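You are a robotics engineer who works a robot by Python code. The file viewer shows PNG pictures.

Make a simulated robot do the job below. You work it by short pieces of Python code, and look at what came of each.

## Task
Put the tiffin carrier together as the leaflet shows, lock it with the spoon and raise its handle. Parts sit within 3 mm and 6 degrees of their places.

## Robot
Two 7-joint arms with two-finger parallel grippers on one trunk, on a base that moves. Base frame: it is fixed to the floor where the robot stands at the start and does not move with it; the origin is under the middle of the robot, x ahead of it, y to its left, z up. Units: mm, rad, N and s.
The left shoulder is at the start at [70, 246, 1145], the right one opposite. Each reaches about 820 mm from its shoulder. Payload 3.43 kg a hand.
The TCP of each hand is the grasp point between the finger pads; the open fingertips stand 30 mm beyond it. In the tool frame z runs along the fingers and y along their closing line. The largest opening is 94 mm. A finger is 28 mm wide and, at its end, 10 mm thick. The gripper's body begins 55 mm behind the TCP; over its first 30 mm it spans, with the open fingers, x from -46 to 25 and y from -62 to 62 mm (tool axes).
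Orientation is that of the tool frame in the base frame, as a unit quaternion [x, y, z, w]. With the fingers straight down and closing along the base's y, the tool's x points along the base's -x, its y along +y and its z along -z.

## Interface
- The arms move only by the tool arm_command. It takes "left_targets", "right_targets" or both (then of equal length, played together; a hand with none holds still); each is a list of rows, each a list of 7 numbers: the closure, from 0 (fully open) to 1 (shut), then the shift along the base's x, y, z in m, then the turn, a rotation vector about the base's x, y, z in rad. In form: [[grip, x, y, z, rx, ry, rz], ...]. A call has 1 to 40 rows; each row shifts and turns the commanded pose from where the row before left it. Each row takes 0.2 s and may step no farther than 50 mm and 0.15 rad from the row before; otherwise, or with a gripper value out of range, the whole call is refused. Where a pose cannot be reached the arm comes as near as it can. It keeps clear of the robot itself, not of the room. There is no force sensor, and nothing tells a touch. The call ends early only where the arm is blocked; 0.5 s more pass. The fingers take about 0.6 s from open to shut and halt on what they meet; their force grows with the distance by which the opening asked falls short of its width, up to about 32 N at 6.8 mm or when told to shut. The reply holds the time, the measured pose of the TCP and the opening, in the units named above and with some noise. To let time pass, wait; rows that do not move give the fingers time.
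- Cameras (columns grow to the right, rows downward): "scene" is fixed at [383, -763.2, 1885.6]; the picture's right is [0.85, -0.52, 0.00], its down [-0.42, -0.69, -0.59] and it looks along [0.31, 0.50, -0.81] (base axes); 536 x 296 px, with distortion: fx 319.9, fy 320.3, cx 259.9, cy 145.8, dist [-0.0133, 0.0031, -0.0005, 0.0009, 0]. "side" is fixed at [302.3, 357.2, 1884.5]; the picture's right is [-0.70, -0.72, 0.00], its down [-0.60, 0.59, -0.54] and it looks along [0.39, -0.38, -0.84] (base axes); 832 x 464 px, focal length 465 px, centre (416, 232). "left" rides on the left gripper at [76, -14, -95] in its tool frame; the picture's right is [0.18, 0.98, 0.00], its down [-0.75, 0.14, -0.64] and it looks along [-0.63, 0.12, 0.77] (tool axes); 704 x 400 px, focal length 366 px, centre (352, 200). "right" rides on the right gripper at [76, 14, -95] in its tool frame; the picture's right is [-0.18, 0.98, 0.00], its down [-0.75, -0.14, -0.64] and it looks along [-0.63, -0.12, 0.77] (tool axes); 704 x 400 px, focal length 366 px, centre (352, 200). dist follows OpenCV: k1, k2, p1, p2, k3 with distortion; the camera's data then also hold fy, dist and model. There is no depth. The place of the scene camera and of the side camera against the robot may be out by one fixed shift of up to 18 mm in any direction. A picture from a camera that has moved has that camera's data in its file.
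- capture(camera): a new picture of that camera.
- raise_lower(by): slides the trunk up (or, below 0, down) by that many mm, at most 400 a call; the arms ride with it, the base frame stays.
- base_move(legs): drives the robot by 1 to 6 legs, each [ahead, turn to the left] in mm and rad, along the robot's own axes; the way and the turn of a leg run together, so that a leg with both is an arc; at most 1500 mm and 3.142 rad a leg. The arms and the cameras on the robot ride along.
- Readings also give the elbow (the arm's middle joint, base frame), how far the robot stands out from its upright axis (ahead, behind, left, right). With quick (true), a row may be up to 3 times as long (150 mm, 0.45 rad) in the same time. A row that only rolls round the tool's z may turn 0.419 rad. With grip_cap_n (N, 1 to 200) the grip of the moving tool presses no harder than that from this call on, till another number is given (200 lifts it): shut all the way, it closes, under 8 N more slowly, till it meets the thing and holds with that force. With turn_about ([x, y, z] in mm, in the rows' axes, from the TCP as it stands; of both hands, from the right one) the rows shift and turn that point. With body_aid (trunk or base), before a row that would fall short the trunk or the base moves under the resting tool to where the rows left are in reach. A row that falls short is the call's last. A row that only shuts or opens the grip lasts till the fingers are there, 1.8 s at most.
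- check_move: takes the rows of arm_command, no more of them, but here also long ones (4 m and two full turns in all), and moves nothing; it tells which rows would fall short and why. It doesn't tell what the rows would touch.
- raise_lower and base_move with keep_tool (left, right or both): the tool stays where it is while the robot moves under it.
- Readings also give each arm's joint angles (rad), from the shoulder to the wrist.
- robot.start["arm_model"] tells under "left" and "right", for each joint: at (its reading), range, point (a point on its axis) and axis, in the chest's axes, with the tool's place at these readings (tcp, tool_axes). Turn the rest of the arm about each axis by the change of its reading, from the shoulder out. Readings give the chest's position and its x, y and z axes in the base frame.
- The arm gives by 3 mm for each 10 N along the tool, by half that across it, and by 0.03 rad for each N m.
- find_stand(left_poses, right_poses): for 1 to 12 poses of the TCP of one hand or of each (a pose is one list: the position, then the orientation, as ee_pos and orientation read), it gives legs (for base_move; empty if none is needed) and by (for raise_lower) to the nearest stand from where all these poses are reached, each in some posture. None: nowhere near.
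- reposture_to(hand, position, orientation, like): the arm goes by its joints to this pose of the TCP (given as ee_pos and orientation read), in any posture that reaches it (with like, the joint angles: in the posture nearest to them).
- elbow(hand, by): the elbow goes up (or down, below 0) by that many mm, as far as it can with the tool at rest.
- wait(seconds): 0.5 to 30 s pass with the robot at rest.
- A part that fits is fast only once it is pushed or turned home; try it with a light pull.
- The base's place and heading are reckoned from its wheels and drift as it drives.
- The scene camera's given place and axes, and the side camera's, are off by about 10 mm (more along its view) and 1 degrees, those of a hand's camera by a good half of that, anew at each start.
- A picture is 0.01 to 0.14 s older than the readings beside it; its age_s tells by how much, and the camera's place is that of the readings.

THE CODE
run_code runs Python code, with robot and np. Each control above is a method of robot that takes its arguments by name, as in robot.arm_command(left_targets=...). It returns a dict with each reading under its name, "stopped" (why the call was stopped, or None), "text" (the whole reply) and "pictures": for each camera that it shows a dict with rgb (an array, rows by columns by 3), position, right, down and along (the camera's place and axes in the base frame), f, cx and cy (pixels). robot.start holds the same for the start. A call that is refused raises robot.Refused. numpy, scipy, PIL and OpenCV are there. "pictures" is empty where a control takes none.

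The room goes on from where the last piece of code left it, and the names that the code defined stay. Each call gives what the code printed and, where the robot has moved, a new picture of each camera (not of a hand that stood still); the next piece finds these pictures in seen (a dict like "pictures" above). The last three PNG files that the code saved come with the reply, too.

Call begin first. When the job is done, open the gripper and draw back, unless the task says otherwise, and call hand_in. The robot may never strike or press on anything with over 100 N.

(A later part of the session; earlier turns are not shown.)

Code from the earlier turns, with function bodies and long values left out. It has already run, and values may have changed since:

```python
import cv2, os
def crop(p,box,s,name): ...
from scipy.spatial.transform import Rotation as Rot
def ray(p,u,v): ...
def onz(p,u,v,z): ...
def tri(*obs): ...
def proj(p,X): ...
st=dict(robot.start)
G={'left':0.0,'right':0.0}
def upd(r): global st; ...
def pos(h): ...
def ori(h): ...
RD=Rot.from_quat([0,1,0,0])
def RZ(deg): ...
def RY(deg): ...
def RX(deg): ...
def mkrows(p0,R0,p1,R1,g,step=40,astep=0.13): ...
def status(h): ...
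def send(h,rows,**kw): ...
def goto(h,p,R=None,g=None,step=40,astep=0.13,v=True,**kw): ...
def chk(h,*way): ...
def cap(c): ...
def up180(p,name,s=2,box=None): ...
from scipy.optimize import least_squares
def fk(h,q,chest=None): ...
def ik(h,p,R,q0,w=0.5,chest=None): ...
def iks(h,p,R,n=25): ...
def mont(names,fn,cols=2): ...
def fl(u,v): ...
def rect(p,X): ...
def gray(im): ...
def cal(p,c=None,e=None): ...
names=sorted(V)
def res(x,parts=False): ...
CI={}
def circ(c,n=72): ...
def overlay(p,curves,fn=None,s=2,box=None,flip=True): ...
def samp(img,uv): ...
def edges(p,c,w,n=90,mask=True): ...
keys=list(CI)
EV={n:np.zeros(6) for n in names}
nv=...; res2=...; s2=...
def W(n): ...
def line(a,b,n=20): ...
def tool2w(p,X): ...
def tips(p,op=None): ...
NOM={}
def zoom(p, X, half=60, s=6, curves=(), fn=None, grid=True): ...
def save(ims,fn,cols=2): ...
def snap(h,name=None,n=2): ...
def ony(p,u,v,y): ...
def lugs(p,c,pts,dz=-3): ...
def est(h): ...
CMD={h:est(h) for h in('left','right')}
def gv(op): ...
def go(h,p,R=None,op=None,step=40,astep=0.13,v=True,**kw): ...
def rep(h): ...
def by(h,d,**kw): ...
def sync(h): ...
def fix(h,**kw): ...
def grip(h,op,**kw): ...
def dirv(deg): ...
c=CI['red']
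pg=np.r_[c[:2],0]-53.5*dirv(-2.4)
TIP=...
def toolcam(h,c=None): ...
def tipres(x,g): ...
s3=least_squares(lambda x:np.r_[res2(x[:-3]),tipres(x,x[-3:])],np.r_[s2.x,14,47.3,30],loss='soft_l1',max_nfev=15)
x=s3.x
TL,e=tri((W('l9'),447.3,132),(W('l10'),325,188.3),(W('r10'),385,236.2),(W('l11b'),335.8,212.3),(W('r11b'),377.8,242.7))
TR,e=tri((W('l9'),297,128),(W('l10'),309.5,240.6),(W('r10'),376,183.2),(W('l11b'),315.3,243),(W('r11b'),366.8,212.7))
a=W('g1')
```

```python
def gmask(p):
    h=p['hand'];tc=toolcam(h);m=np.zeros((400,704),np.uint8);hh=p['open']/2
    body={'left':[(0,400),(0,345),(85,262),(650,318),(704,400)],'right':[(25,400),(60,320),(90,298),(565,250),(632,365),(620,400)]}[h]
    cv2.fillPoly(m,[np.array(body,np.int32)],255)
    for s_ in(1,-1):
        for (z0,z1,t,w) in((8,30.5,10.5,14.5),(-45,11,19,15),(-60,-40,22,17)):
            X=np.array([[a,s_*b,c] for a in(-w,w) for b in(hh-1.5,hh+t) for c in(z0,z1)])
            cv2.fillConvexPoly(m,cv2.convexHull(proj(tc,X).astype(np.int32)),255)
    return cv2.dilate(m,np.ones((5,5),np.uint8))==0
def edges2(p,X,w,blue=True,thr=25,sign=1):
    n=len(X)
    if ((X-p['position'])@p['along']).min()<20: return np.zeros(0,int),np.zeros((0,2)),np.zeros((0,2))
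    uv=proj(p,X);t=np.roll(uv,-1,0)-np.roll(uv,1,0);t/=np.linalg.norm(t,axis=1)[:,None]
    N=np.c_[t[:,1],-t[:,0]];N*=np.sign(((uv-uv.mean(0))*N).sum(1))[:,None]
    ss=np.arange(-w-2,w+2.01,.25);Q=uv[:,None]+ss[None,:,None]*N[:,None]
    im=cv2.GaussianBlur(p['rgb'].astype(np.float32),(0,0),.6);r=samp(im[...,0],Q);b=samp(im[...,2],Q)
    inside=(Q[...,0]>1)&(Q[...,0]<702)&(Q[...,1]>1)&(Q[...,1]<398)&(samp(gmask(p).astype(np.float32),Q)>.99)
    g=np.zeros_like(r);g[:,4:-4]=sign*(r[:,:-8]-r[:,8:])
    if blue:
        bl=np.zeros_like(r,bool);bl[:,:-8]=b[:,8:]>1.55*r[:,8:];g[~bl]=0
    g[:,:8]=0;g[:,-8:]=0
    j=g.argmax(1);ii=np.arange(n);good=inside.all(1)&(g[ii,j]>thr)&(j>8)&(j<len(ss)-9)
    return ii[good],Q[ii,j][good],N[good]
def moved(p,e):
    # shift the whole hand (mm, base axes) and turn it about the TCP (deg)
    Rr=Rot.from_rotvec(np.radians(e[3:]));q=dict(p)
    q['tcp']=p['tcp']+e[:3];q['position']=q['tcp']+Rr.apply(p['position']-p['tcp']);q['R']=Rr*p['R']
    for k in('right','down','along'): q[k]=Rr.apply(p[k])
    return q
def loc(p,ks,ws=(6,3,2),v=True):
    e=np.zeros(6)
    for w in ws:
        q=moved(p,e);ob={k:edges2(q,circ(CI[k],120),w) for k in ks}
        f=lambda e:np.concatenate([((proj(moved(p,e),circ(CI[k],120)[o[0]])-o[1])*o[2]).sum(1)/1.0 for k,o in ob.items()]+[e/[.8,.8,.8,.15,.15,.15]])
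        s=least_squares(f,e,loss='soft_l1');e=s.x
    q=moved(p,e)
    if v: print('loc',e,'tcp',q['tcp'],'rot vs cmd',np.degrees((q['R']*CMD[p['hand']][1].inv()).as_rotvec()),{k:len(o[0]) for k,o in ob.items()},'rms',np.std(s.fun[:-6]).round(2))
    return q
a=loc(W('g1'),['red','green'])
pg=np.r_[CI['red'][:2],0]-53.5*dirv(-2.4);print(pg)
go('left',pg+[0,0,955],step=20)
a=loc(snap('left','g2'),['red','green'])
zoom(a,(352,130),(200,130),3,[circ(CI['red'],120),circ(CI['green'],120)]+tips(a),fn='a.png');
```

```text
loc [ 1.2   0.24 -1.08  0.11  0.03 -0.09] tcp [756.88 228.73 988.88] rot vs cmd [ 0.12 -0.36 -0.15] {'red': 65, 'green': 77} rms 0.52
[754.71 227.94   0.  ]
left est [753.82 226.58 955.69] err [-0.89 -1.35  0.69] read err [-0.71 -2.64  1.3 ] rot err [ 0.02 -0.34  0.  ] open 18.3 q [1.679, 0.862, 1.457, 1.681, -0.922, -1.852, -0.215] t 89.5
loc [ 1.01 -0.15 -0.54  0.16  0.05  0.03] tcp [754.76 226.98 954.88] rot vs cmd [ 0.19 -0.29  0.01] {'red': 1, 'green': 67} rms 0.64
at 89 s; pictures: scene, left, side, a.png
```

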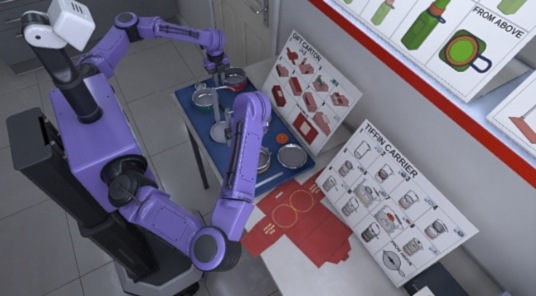

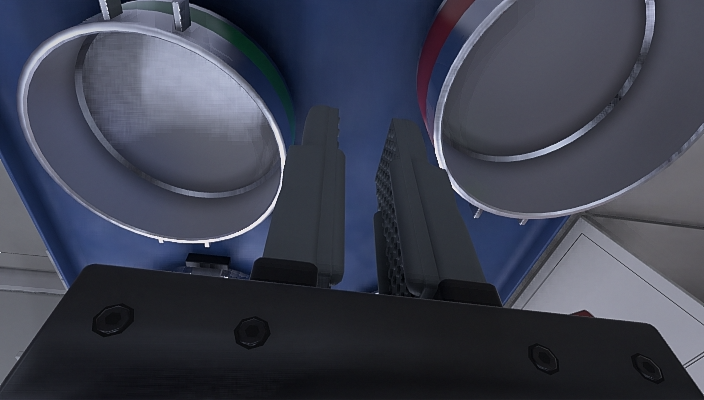

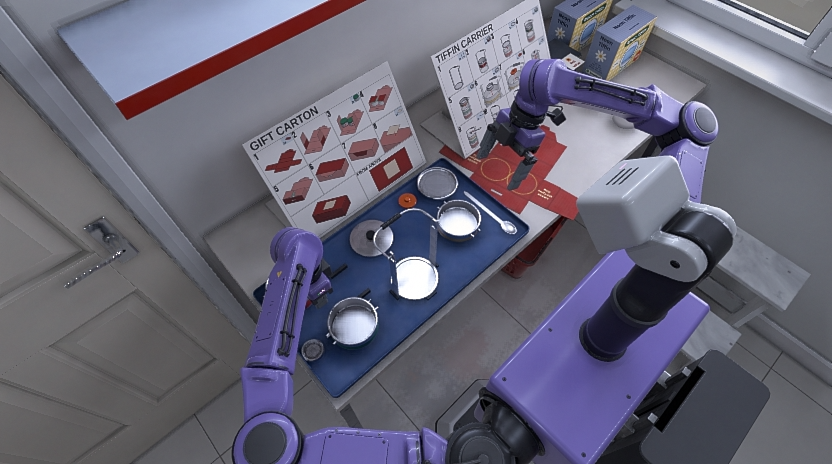

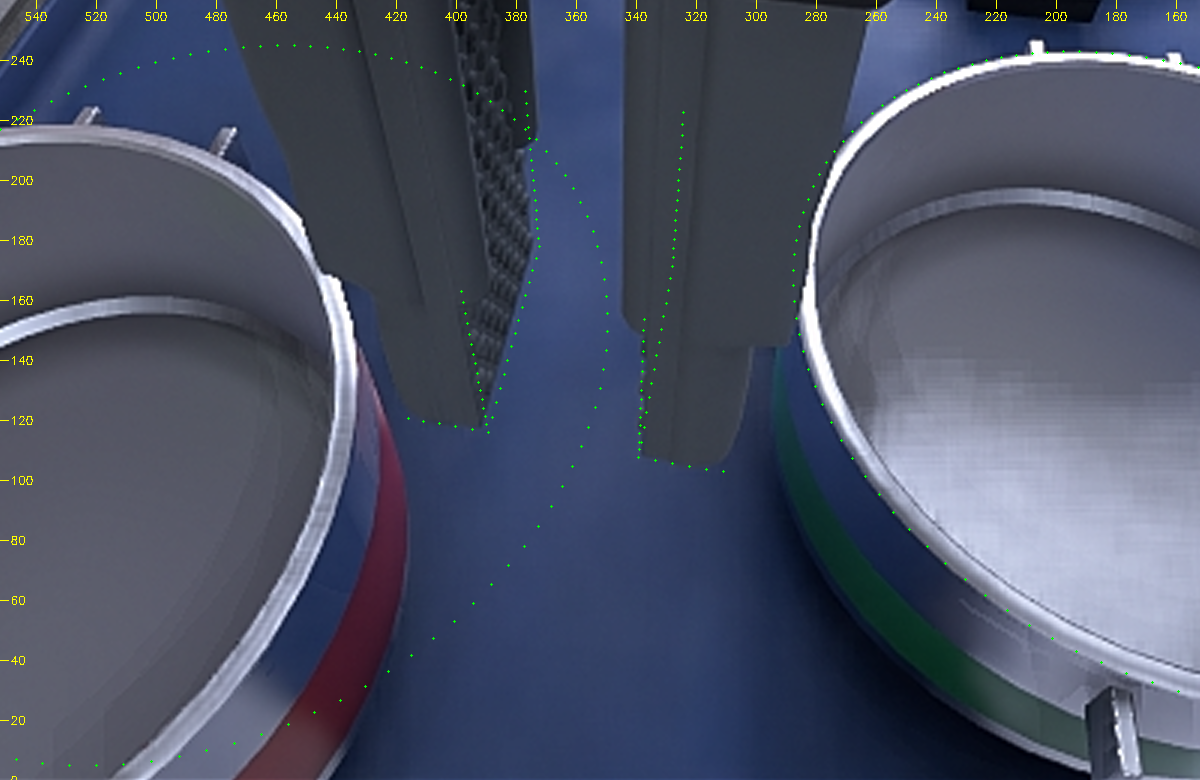

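```python
print(st['text'])
go('left',pg+[0,0,1010],step=20)
a=snap('left','g3')
def fitc(ps,c,ws=(10,6,3,2),free=(0,1),blue=True):
    c=np.array(c,float);free=list(free)
    for w in ws:
        ob=[edges2(p,circ(c,120),w,blue) for p in ps]
        def f(x):
            d=c.copy();d[free]=x;return np.concatenate([((proj(p,circ(d,120)[o[0]])-o[1])*o[2]).sum(1) for p,o in zip(ps,ob)])
        s=least_squares(f,c[free],loss='soft_l1',f_scale=.5);c[free]=s.x
    print('fit',c,[len(o[0]) for o in ob],np.std(s.fun).round(2));return c
P2=np.array([onz(W('g2'),u,v,917) for u,v in [(550,218),(490,210),(434,140),(450,80),(510,0)]])
s=least_squares(lambda c:np.linalg.norm(P2[:,:2]-c,axis=1)-55.2,[840,240]);print(s.x,s.fun)
a=loc(a,['green'])
cr=fitc([a],[*s.x,917,55.2])
zoom(a,(400,130),(300,130),2.4,[circ(cr,120),circ(CI['green'],120)]+tips(a),fn='a.png');
```

```text
taken
left est [ 754.07  225.89 1009.94] err [-0.65 -2.04 -0.06] read err [-0.31 -2.84  0.6 ] rot err [-0.01 -0.44  0.02] open 18.3 q [1.794, 0.855, 1.447, 1.667, -0.792, -1.946, -0.176] t 90.6
[838.41 247.56] [ 0.17 -0.73  1.04 -0.56 -0.2 ]
loc [ 0.86  1.57  0.95  0.23  0.1  -0.03] tcp [ 754.79  227.8  1010.6 ] rot vs cmd [ 0.25 -0.36  0.02] {'green': 72} rms 0.5
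fit [838.58 248.08 917.    55.2 ] [41] 0.26
at 91 s; pictures: scene, left, side, a.png
```

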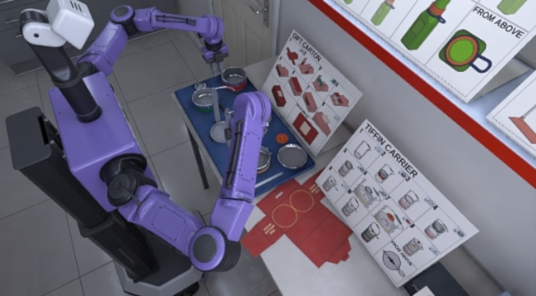

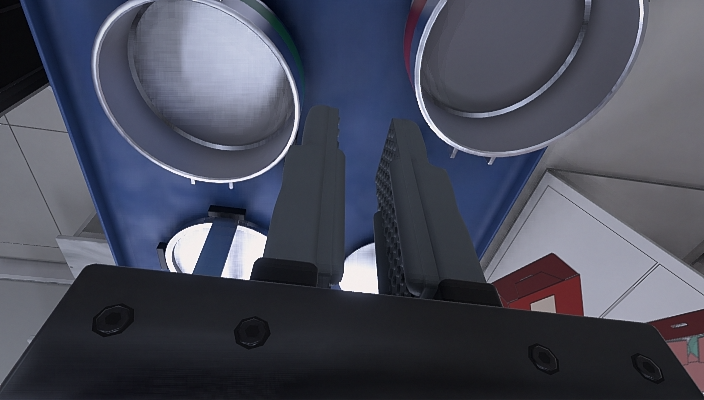

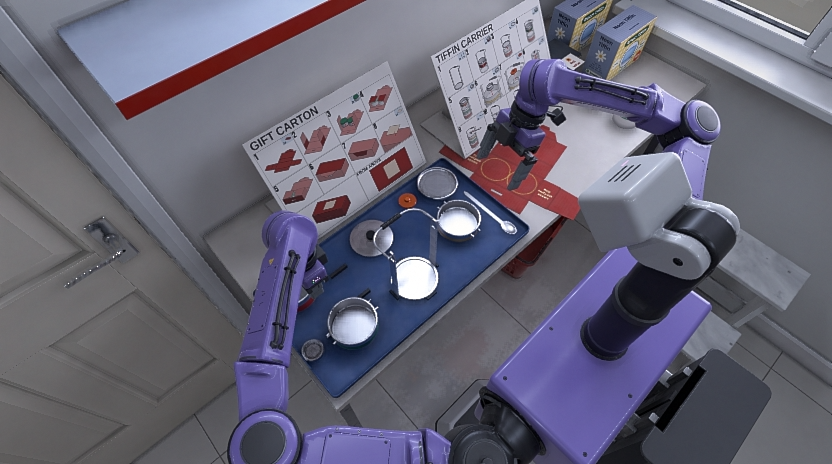

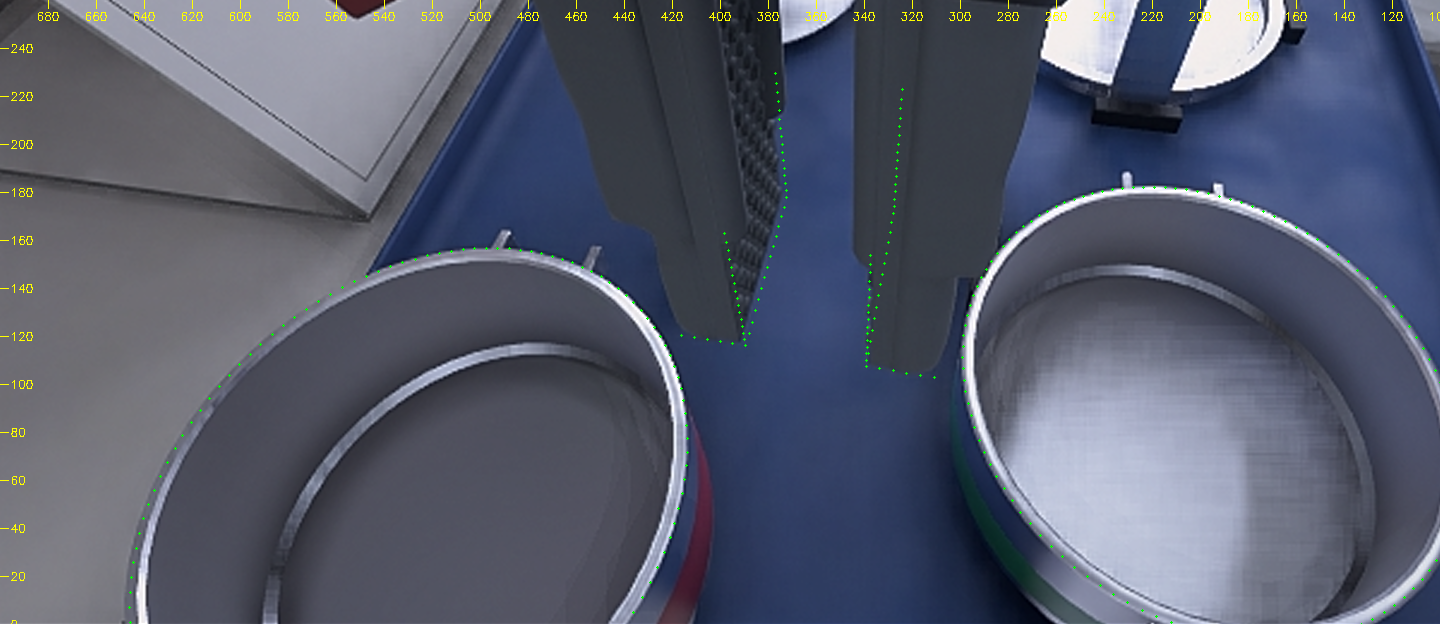

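```python
X=lugs(a,cr,[(488.5,163.7),(451.5,157)],-4.5)
go('left',[770,300,1040])
b=loc(snap('left','g4'),['green'])
cr=fitc([a,b],cr,ws=(4,2),free=(0,1,2))
zoom(b,(400,120),(230,120),3,[circ(cr,120),circ(CI['green'],120)],fn='a.png');
```

```text
[[   7.63  -62.77   63.23  -83.07]
 [ -16.9   -61.07   63.37 -105.47]]
left est [ 770.45  297.87 1038.94] err [ 0.45 -2.13 -1.06] read err [ 0.7 -2.8 -0.9] rot err [-0.07 -0.34 -0.01] open 18.3 q [1.833, 0.941, 1.464, 1.553, -0.728, -2.058, -0.309] t 91.6
loc [ 0.31 -0.48 -0.11  0.13  0.02  0.04] tcp [ 770.66  297.68 1038.76] rot vs cmd [ 0.12 -0.25  0.05] {'green': 86} rms 0.4
fit [837.31 249.86 920.11  55.2 ] [41, 40] 0.67
at 92 s; pictures: scene, left, side, a.png
```

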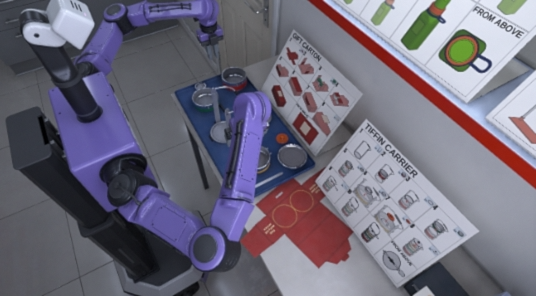

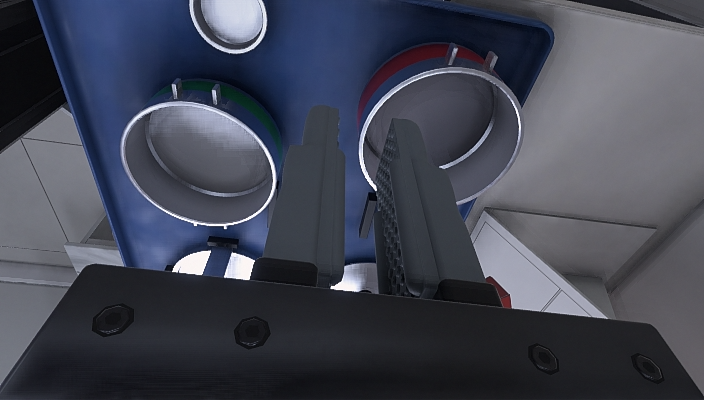

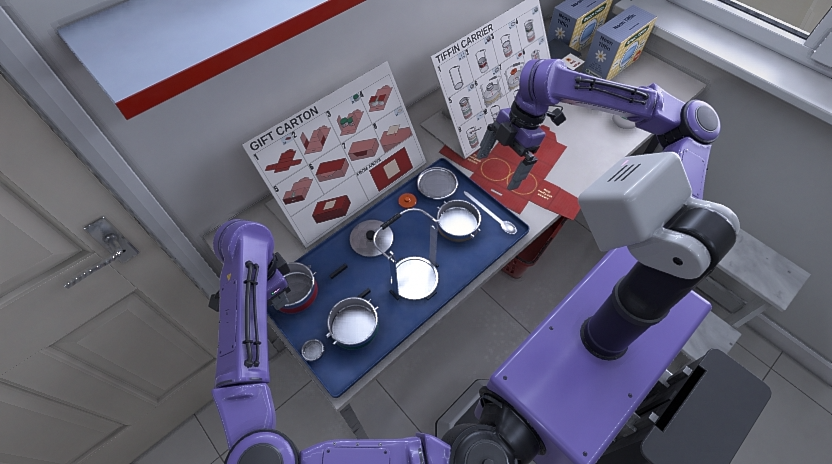

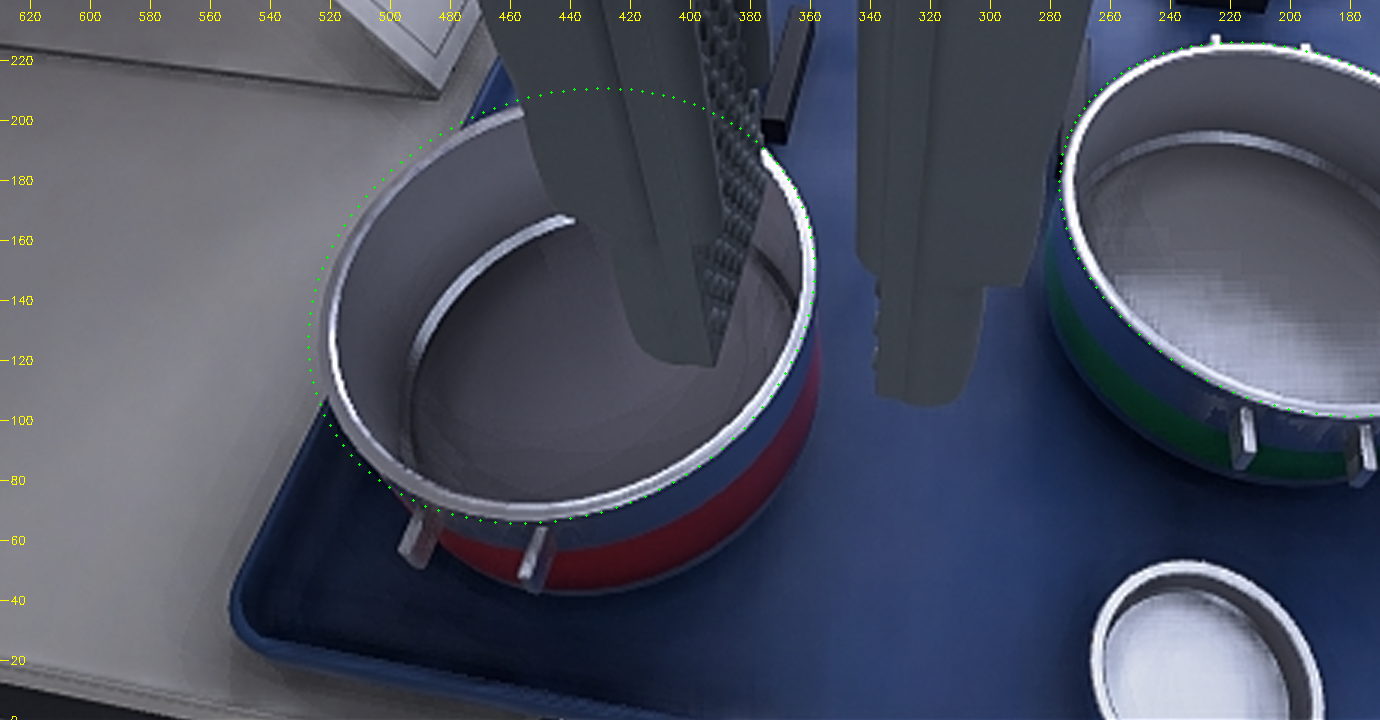

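```python
cr=fitc([b],[838.5,248,916.9,55.2],ws=(4,2));X=lugs(b,cr,[(495.5,56),(455.5,48.5)],-4.5)
CI['red']=fitc([a,b],cr,ws=(3,2))
yaw=-3.8
pg=np.r_[CI['red'][:2],0]-53.5*dirv(yaw);print(pg)
go('left',pg+[0,1,985],RZ(-90+yaw)*RY(0)*RD)
go('left',pg+[0,1,955],step=20)
a=snap('left','g5');c=fitc([a],CI['red'],ws=(5,3,2))
print('wall point in tool frame',a['R'].inv().apply(c[:3]-a['tcp']))
zoom(a,(420,140),(230,140),3,[circ(c,120)]+tips(a),fn='a.png');
```

```text
fit [837.28 248.28 916.9   55.2 ] [46] 0.25
[[15.63 62.45 64.37 75.95]
 [-8.94 63.27 63.9  98.04]]
fit [837.79 248.31 916.9   55.2 ] [39, 47] 0.87
[784.4  251.85   0.  ]
left est [785.41 252.27 984.25] err [ 1.   -0.58 -0.75] read err [ 0.9  -0.55 -0.5 ] rot err [ 0.04 -0.25  0.08] open 18.3 q [1.724, 0.827, 1.457, 1.518, -0.852, -1.915, -0.335] t 92.6
left est [784.77 251.43 955.31] err [ 0.37 -1.42  0.31] read err [-0.2  -2.05  2.5 ] rot err [-0.02 -0.28  0.02] open 18.3 q [1.681, 0.833, 1.438, 1.531, -0.916, -1.838, -0.368] t 93.5
fit [837.03 246.77 916.9   55.2 ] [34] 0.24
wall point in tool frame [-1.5  52.06 37.71]
at 94 s; pictures: scene, left, side, a.png
```

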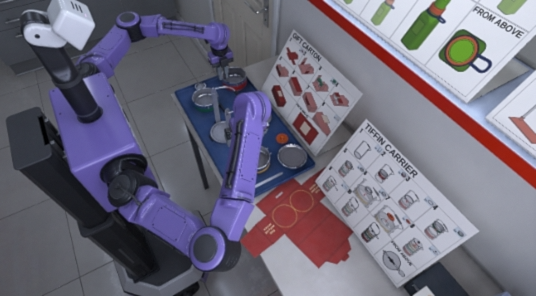

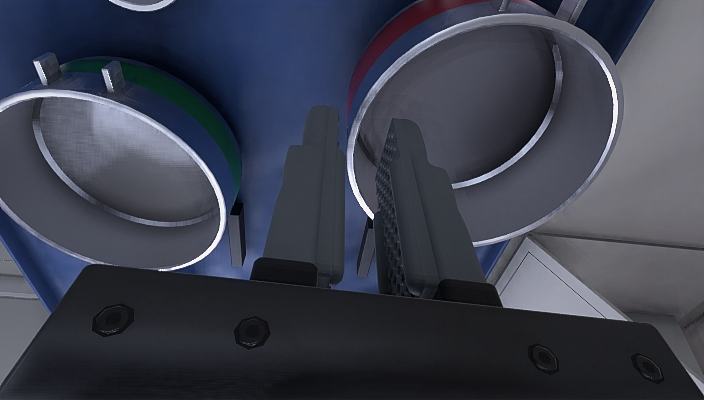

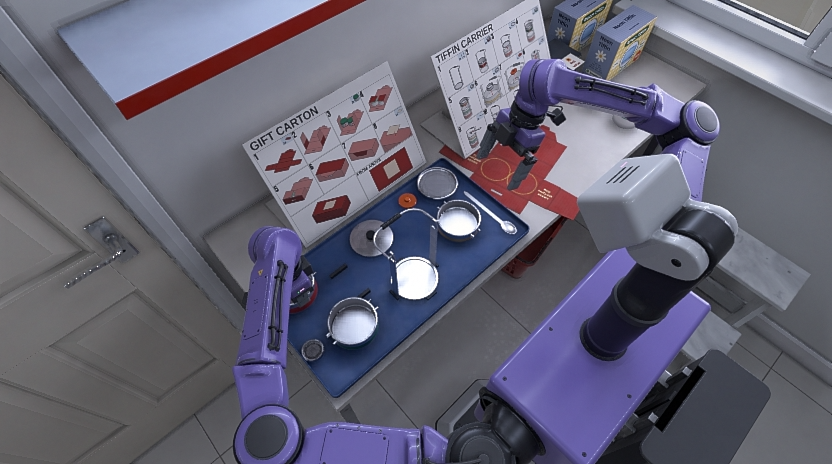

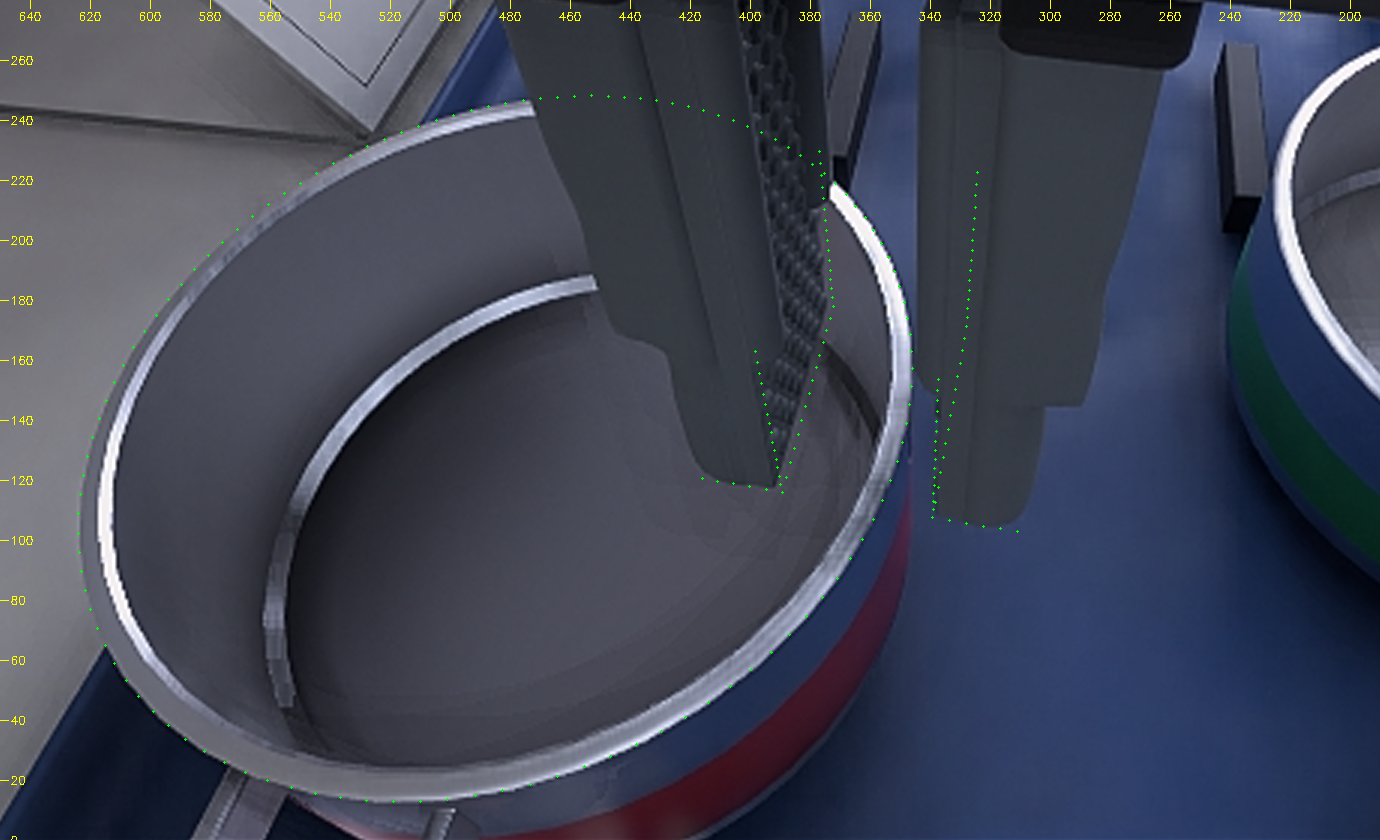

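```python
by('left',[0,-1.3,-28],step=15)
a=snap('left','g6');c=fitc([a],CI['red'],ws=(5,3,2));print('centre in tool frame',a['R'].inv().apply(c[:3]-a['tcp']))
ct=a['R'].inv().apply(c[:3]-a['tcp'])
if abs(ct[1]-52.5)<3:
    grip('left',0)
    by('left',[0,0,25],step=10)
    a=snap('left','g7')
    zoom(a,(480,160),(225,160),3,[circ(np.r_[tool2w(a,[0,52.5,ct[2]]),55.2],120)],fn='a.png')
```

```text
left est [784.72 251.03 927.97] err [ 0.31 -0.52  0.97] read err [ 0.3  -1.75  1.8 ] rot err [-0.04 -0.3   0.01] open 18.3 q [1.639, 0.827, 1.417, 1.529, -0.977, -1.765, -0.398] t 94.5
fit [837.4 247.5 916.9  55.2] [28] 0.67
centre in tool frame [-0.56 52.77 10.98]
left opening 4.8
left est [783.05 251.13 951.25] err [-1.36 -0.42 -0.75] read err [-1.3  -1.25  1.1 ] rot err [ 0.   -0.17 -0.01] open 4.8 q [1.676, 0.833, 1.435, 1.538, -0.923, -1.831, -0.365] t 96.6
at 97 s; pictures: scene, left, side, a.png
```

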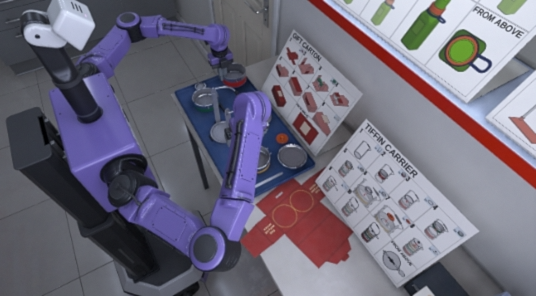

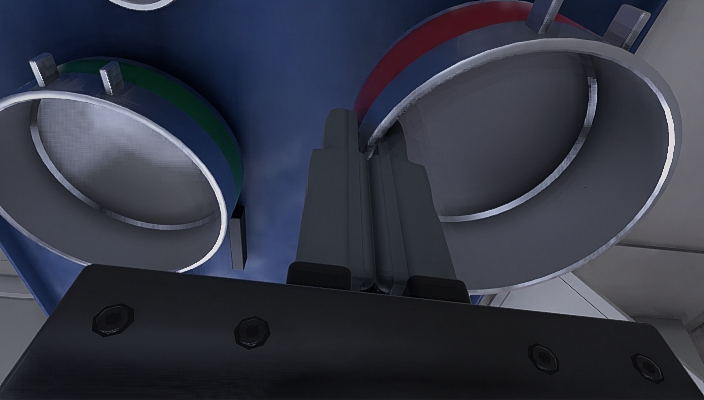

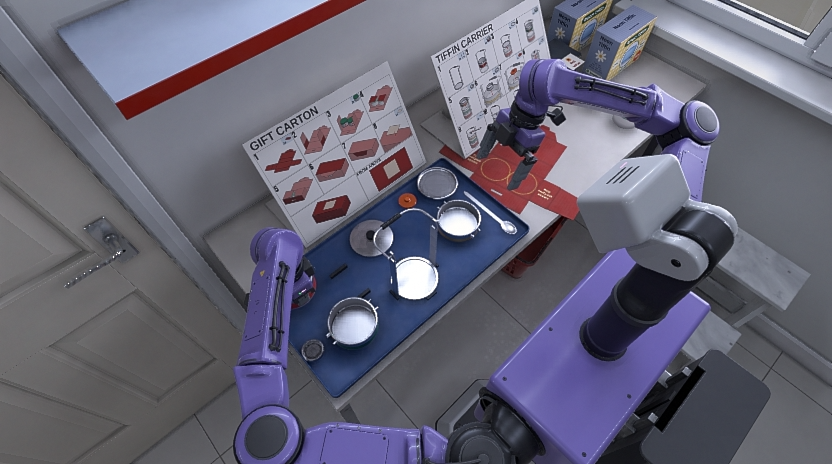

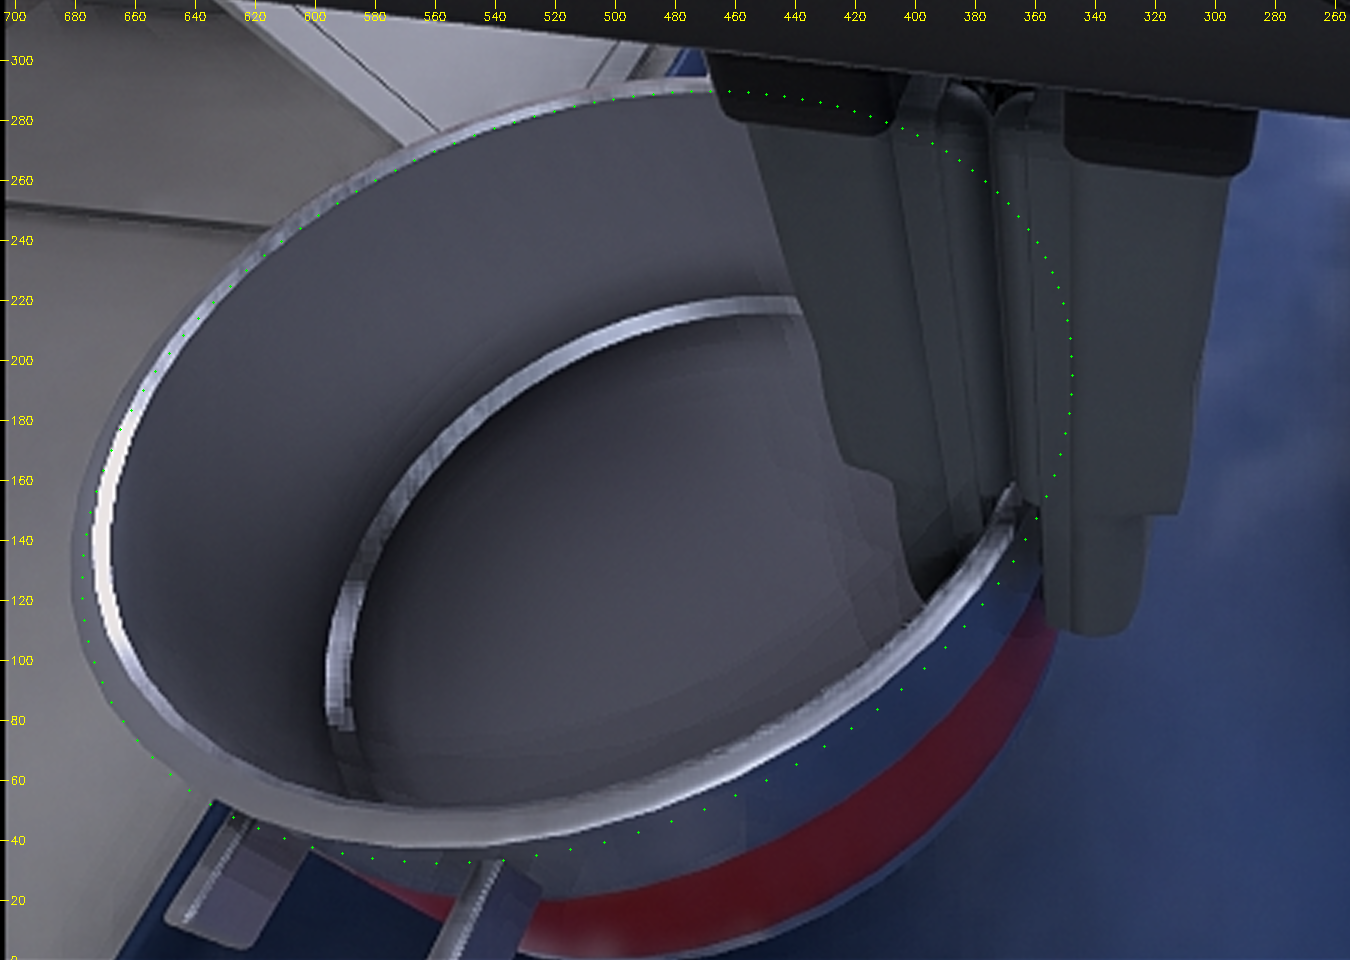

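```python
FC=np.array([666.4,15.5,0]);FY=-1.7
by('left',[-20,0,90],v=False)
go('left',[700,200,1150],RZ(-90+FY)*RD,step=30,v=False)
go('left',FC-52.8*dirv(FY)+[0,0,1145],step=30)
go('right',[660,-150,1130],RZ(90)*RY(-28)*RD)
upd(robot.wait(seconds=.5))
a=snap('left','h1');b=snap('right','h1r')
def framemodel(c=None,yaw=None):
    c=FC if c is None else c;yaw=FY if yaw is None else yaw
    ex_,ey_=dirv(yaw),dirv(yaw+90);o=[]
    P_=lambda x,y,z:c+x*ex_+y*ey_+[0,0,z]
    for s_ in(1,-1):
        for y in (57.8,60.8):
            pl=[(-10,875),(-10,1050),(-4.3,1062.5),(4.3,1062.5),(10,1050),(10,875)]
            for (x0,z0),(x1,z1) in zip(pl[:-1],pl[1:]): o.append(line(P_(x0,s_*y,z0),P_(x1,s_*y,z1),max(3,int(np.hypot(x1-x0,z1-z0)/4))))
    return o
zoom(a,(480,160),(225,160),3,framemodel()+[circ(CI['base'])],fn='a.png')
zoom(b,(360,150),(150,130),4,framemodel()+[circ(CI['base'])],fn='b.png');
```

```text
left est [ 613.55   14.84 1144.87] err [-0.07 -2.23 -0.13] read err [ 0.78 -3.07  0.8 ] rot err [-0.03 -0.38 -0.17] open 4.8 q [2.215, 0.403, 1.475, 1.772, -0.321, -1.97, 0.394] t 101.3
right est [ 662.15 -150.33 1129.03] err [ 2.15 -0.33 -0.97] read err [ 2.6 -0.5 -0.5] rot err [-0.3   0.25  0.05] open 94.1 q [1.911, 1.045, 1.639, 1.944, -0.456, -1.74, -0.066] t 102.3
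at 103 s; pictures: scene, right, left, side, a.png, b.png
```

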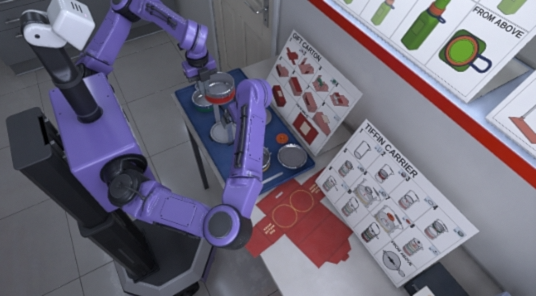

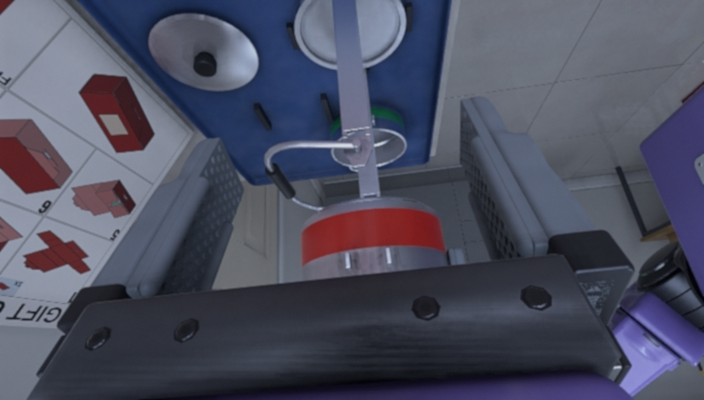

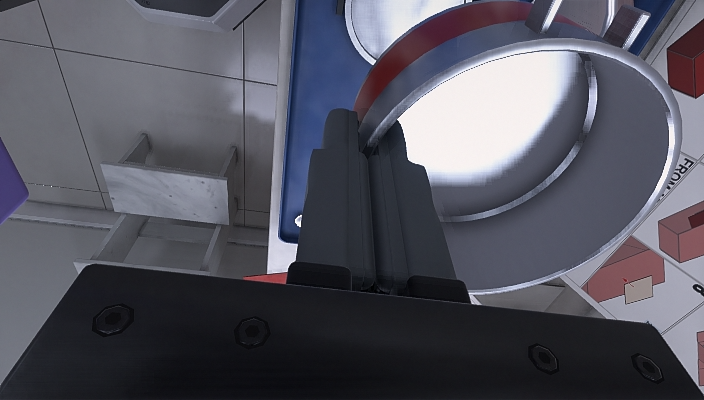

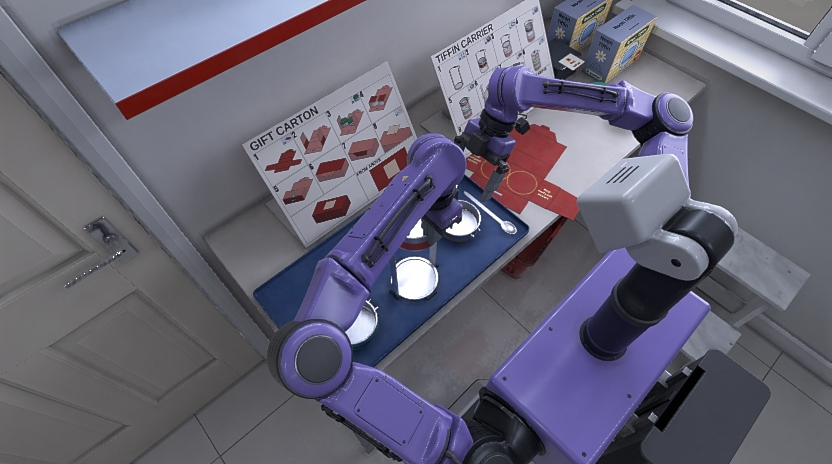

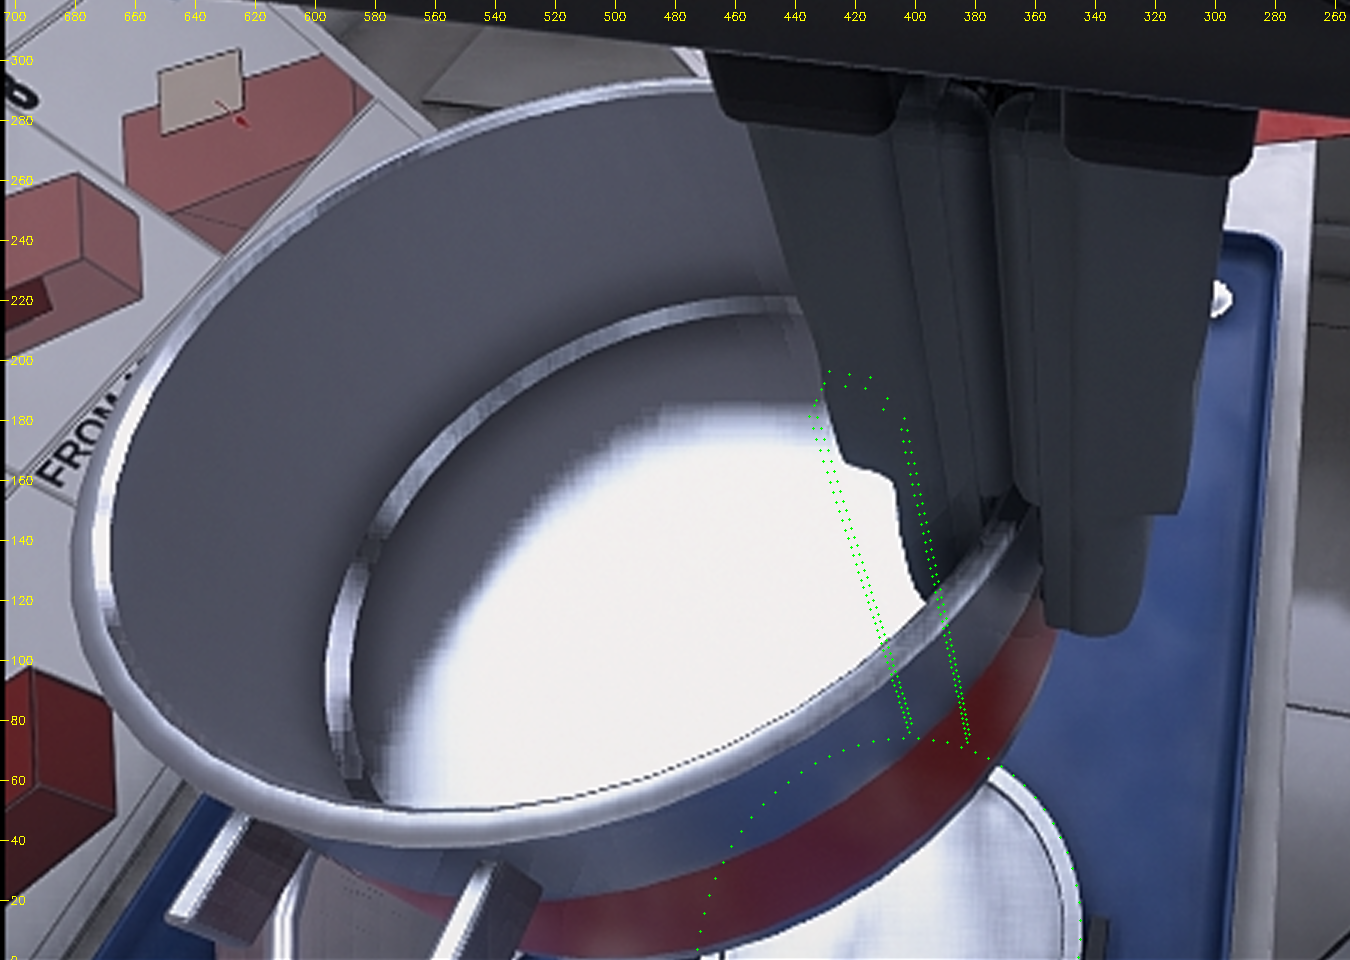

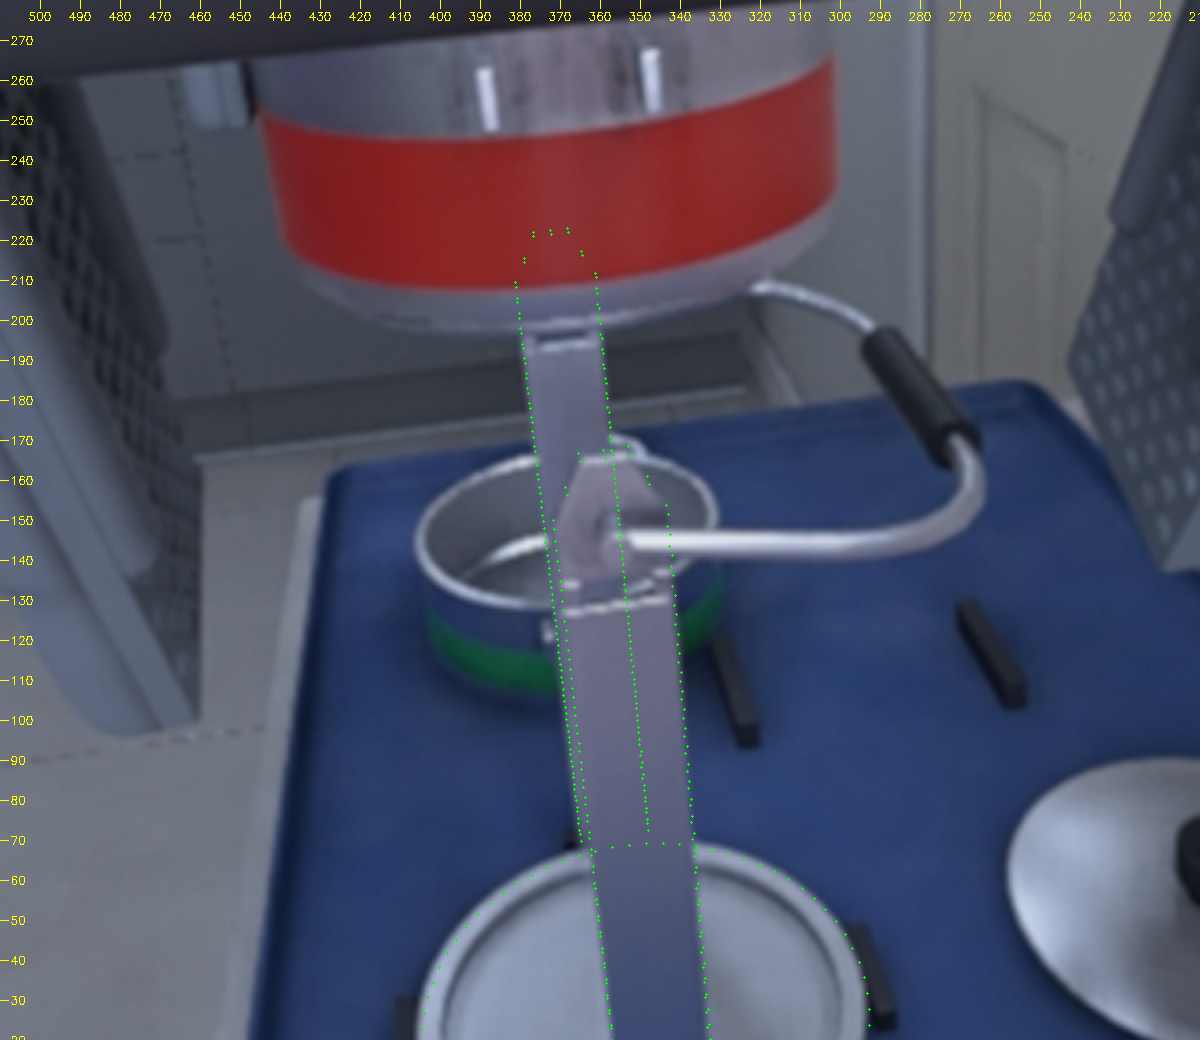

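```python
def tinpts(T,loc_):  # T = x,y,z, rx,ry,yaw(deg)
    return T[:3]+(Rot.from_euler('xyz',T[3:6],degrees=True)).apply(loc_)
RIM=circ([0,0,0,55.0],720)
def tinmodel(T,H=54):
    o=[tinpts(T,RIM[::6])]
    for sx in(1,-1):
        for sy in(1,-1):
            o+=[tinpts(T,line([sx*12.4,sy*54,-3],[sx*12.4,sy*63,-3],5)),tinpts(T,line([sx*12.4,sy*63,-3],[sx*12.4,sy*63,-12],5))]
    return o
def curved(p,X,uvs):
    Q=proj(p,X);t=np.roll(Q,-1,0)-np.roll(Q,1,0);t/=np.linalg.norm(t,axis=1)[:,None]
    j=np.linalg.norm(Q[None]-uvs[:,None],axis=2).argmin(1);d=uvs-Q[j];return d[:,0]*t[j,1]-d[:,1]*t[j,0]
Z=np.array([(700,76),(600,85),(500,108),(400,143),(300,200),(225,258),(150,348),(100,440),(73,530),(74,590),(95,670),(130,730),(200,790),(300,830),(400,846),(500,845),(600,828),(700,795),(800,742),(900,665),(1000,555)],float)
uvs=np.c_[705-Z[:,0]/3,320-Z[:,1]/3]
a=W('h1');b=loc(W('h1r'),['base','lid'])
def f(x):
    T=x[:6];zt,zb,L=x[6:9];aa=moved(a,np.r_[x[9:12],0,0,0])
    return np.r_[curved(aa,tinpts(T,RIM),uvs),
      (proj(aa,tinpts(T,[[12.4,L,zt],[12.4,53.6,zt],[-12.4,53.6,zt]]))-[[646,14.5],[625,46],[541,31.7]]).ravel()/2,
      (proj(b,tinpts(T,[[-12.4,-L,zt],[-12.4,-L,zb],[12.4,-L,zt],[12.4,-L,zb]]))-[[388.6,263],[387.3,247.5],[347.5,267.8],[346.5,252.5]]).ravel()/.5,
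      (L-63)/.5,x[9:12]/1.0]
s=least_squares(f,[666,15,1134,0,0,-1.7,-3,-12,63,0,0,0]);print(s.x,s.fun)
T=s.x[:6];aa=moved(a,np.r_[s.x[9:12],0,0,0])
zoom(aa,(480,160),(225,160),3,tinmodel(T)+[circ(CI['base'])],fn='a.png')
print('in tool',aa['R'].inv().apply(T[:3]-aa['tcp']))
```

```text
loc [ 0.37 -0.31 -0.59 -0.12 -0.1   0.  ] tcp [ 662.65 -150.11 1128.21] rot vs cmd [-0.35  0.1  -0.03] {'base': 56, 'lid': 117} rms 0.2
[ 666.34   12.62 1135.35   -0.91   -0.8    -1.64   -4.98  -14.34   62.82   -0.41    0.1     0.15] [ 0.32  0.7   0.59 -0.68 -0.8  -1.16  0.27  0.82 -0.16  0.47  0.46 -0.37 -0.42  0.43  0.52  0.07 -0.31 -0.48  0.16  0.94 -0.36 -0.22 -0.44 -0.76
  1.51  0.59  0.25  0.72 -0.2  -0.72  0.08  0.28  0.03 -0.42  0.05 -0.35 -0.41  0.1   0.15]
in tool [-0.65 53.57  9.54]
at 103 s; pictures: a.png
```

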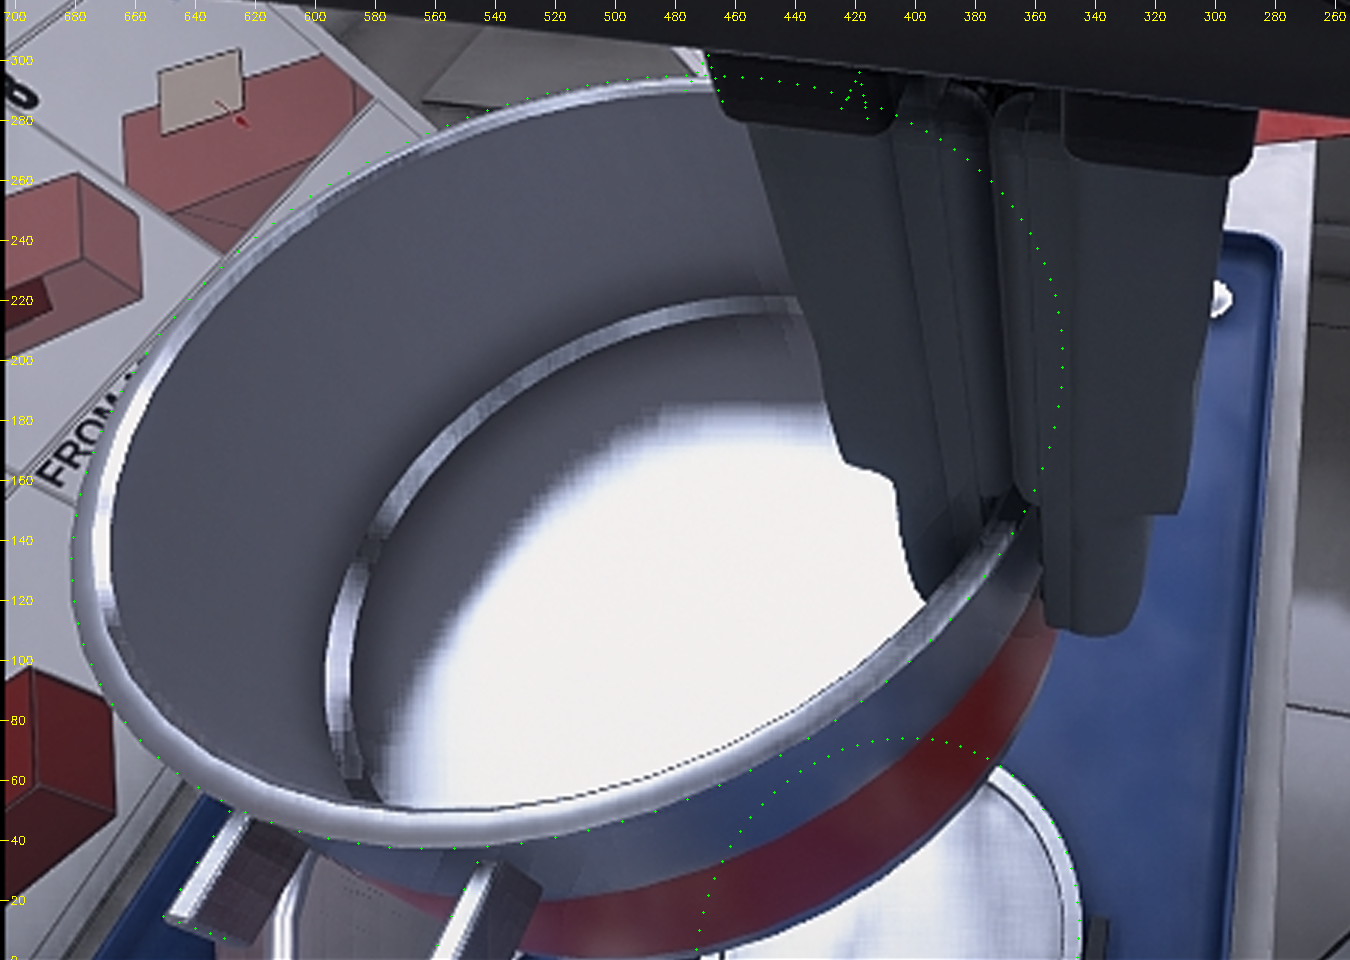

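```python
def turnabout(h,c,rv,d=(0,0,0),**kw):
    p,R=CMD[h];Rr=Rot.from_rotvec(np.radians(rv));return go(h,np.array(c)+Rr.apply(p-c)+d,Rr*R,**kw)
turnabout('left',T[:3],[0.6,0.7,0],[0,2.7,-10],step=10)
Rf=RZ(22)*RY(-25)*RD
chk('right',([560,-190,1110],RZ(55)*RY(-25)*RD),([535,-85,1085],Rf))
go('right',[560,-190,1110],RZ(55)*RY(-25)*RD,v=False)
go('right',[535,-85,1085],Rf)
upd(robot.wait(seconds=.5))
a=snap('left','h2');b=loc(snap('right','h2r'),['base','lid','green'])
TIN=(aa['R'].inv().apply(T[:3]-aa['tcp']),aa['R'].inv()*Rot.from_euler('xyz',T[3:6],degrees=True))
def tinT(a): return np.r_[tool2w(a,TIN[0]),(a['R']*TIN[1]).as_euler('xyz',degrees=True)]
T2=tinT(a);print(T2)
zoom(b,[666,15,1075],(130,90),5,framemodel()+tinmodel(T2)+[circ(CI['base'])],fn='b.png');
```

```text
left est [ 614.73   17.42 1136.03] err [ 0.99 -2.24  0.34] read err [ 0.15 -3.36  1.71] rot err [-0.18 -0.22 -0.07] open 4.8 q [2.203, 0.41, 1.461, 1.782, -0.326, -1.963, 0.389] t 103.4
right hand would fall short: row 2 (row 2: joint 4 at its end (1 is at the shoulder); short by 96.0 mm and 0.506 rad; the last pose is in reach with the trunk moved by -50.0 mm; with body_aid the robot looks for a place from which the rows are in reach)
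time: 106.2
left_ee_pos: [614.6, 15.4, 1137.2]
left_orientation: [0.718, 0.696, 0.0, -0.006]
left_opening: 4.8
left_joint angles: [2.204, 0.408, 1.461, 1.778, -0.323, -1.967, 0.387]
left_elbow: [517.7, 335.9, 1303.9]
right_ee_pos: [558.0, -168.6, 1105.7]
right_orientation: [-0.4, 0.891, 0.089, 0.196]
right_opening: 94.1
right_joint angles: [2.114, 1.353, 1.607, 2.51, -0.686, -1.67, 0.881]
right_elbow: [371.4, -523.7, 1189.3]
right hand out of reach, approached as far as the arm can: row 2 (row 2: joint 4 at its end (1 is at the shoulder); short by 23.0 mm and 0.122 rad)
right joints allow a turn about the tool's z of: [2.094, -4.014]
trunk travel left (down, up): [-720.0, 120.0]
robot x, y, heading: [222.2, -0.4, 0.001]
stands out: [452.0, 272.0, 394.0, 586.0]
chest position: [222.0, -1.0, 1138.0]
chest axes: [[1.0, 0.0021, -0.0002], [-0.0021, 1.0, 0.0006], [0.0002, -0.0006, 1.0]]
Traceback (most recent call last):
  File "code35", line 7, in <module>
    go('right',[535,-85,1085],Rf)
    ~~^^^^^^^^^^^^^^^^^^^^^^^^^^^
  File "code26", line 12, in go
    print(r['text']);CMD[h]=est(h);raise RuntimeError('short')
                                   ^^^^^^^^^^^^^^^^^^^^^^^^^^^
RuntimeError: short
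at 106 s; pictures: scene, right, left, side
```

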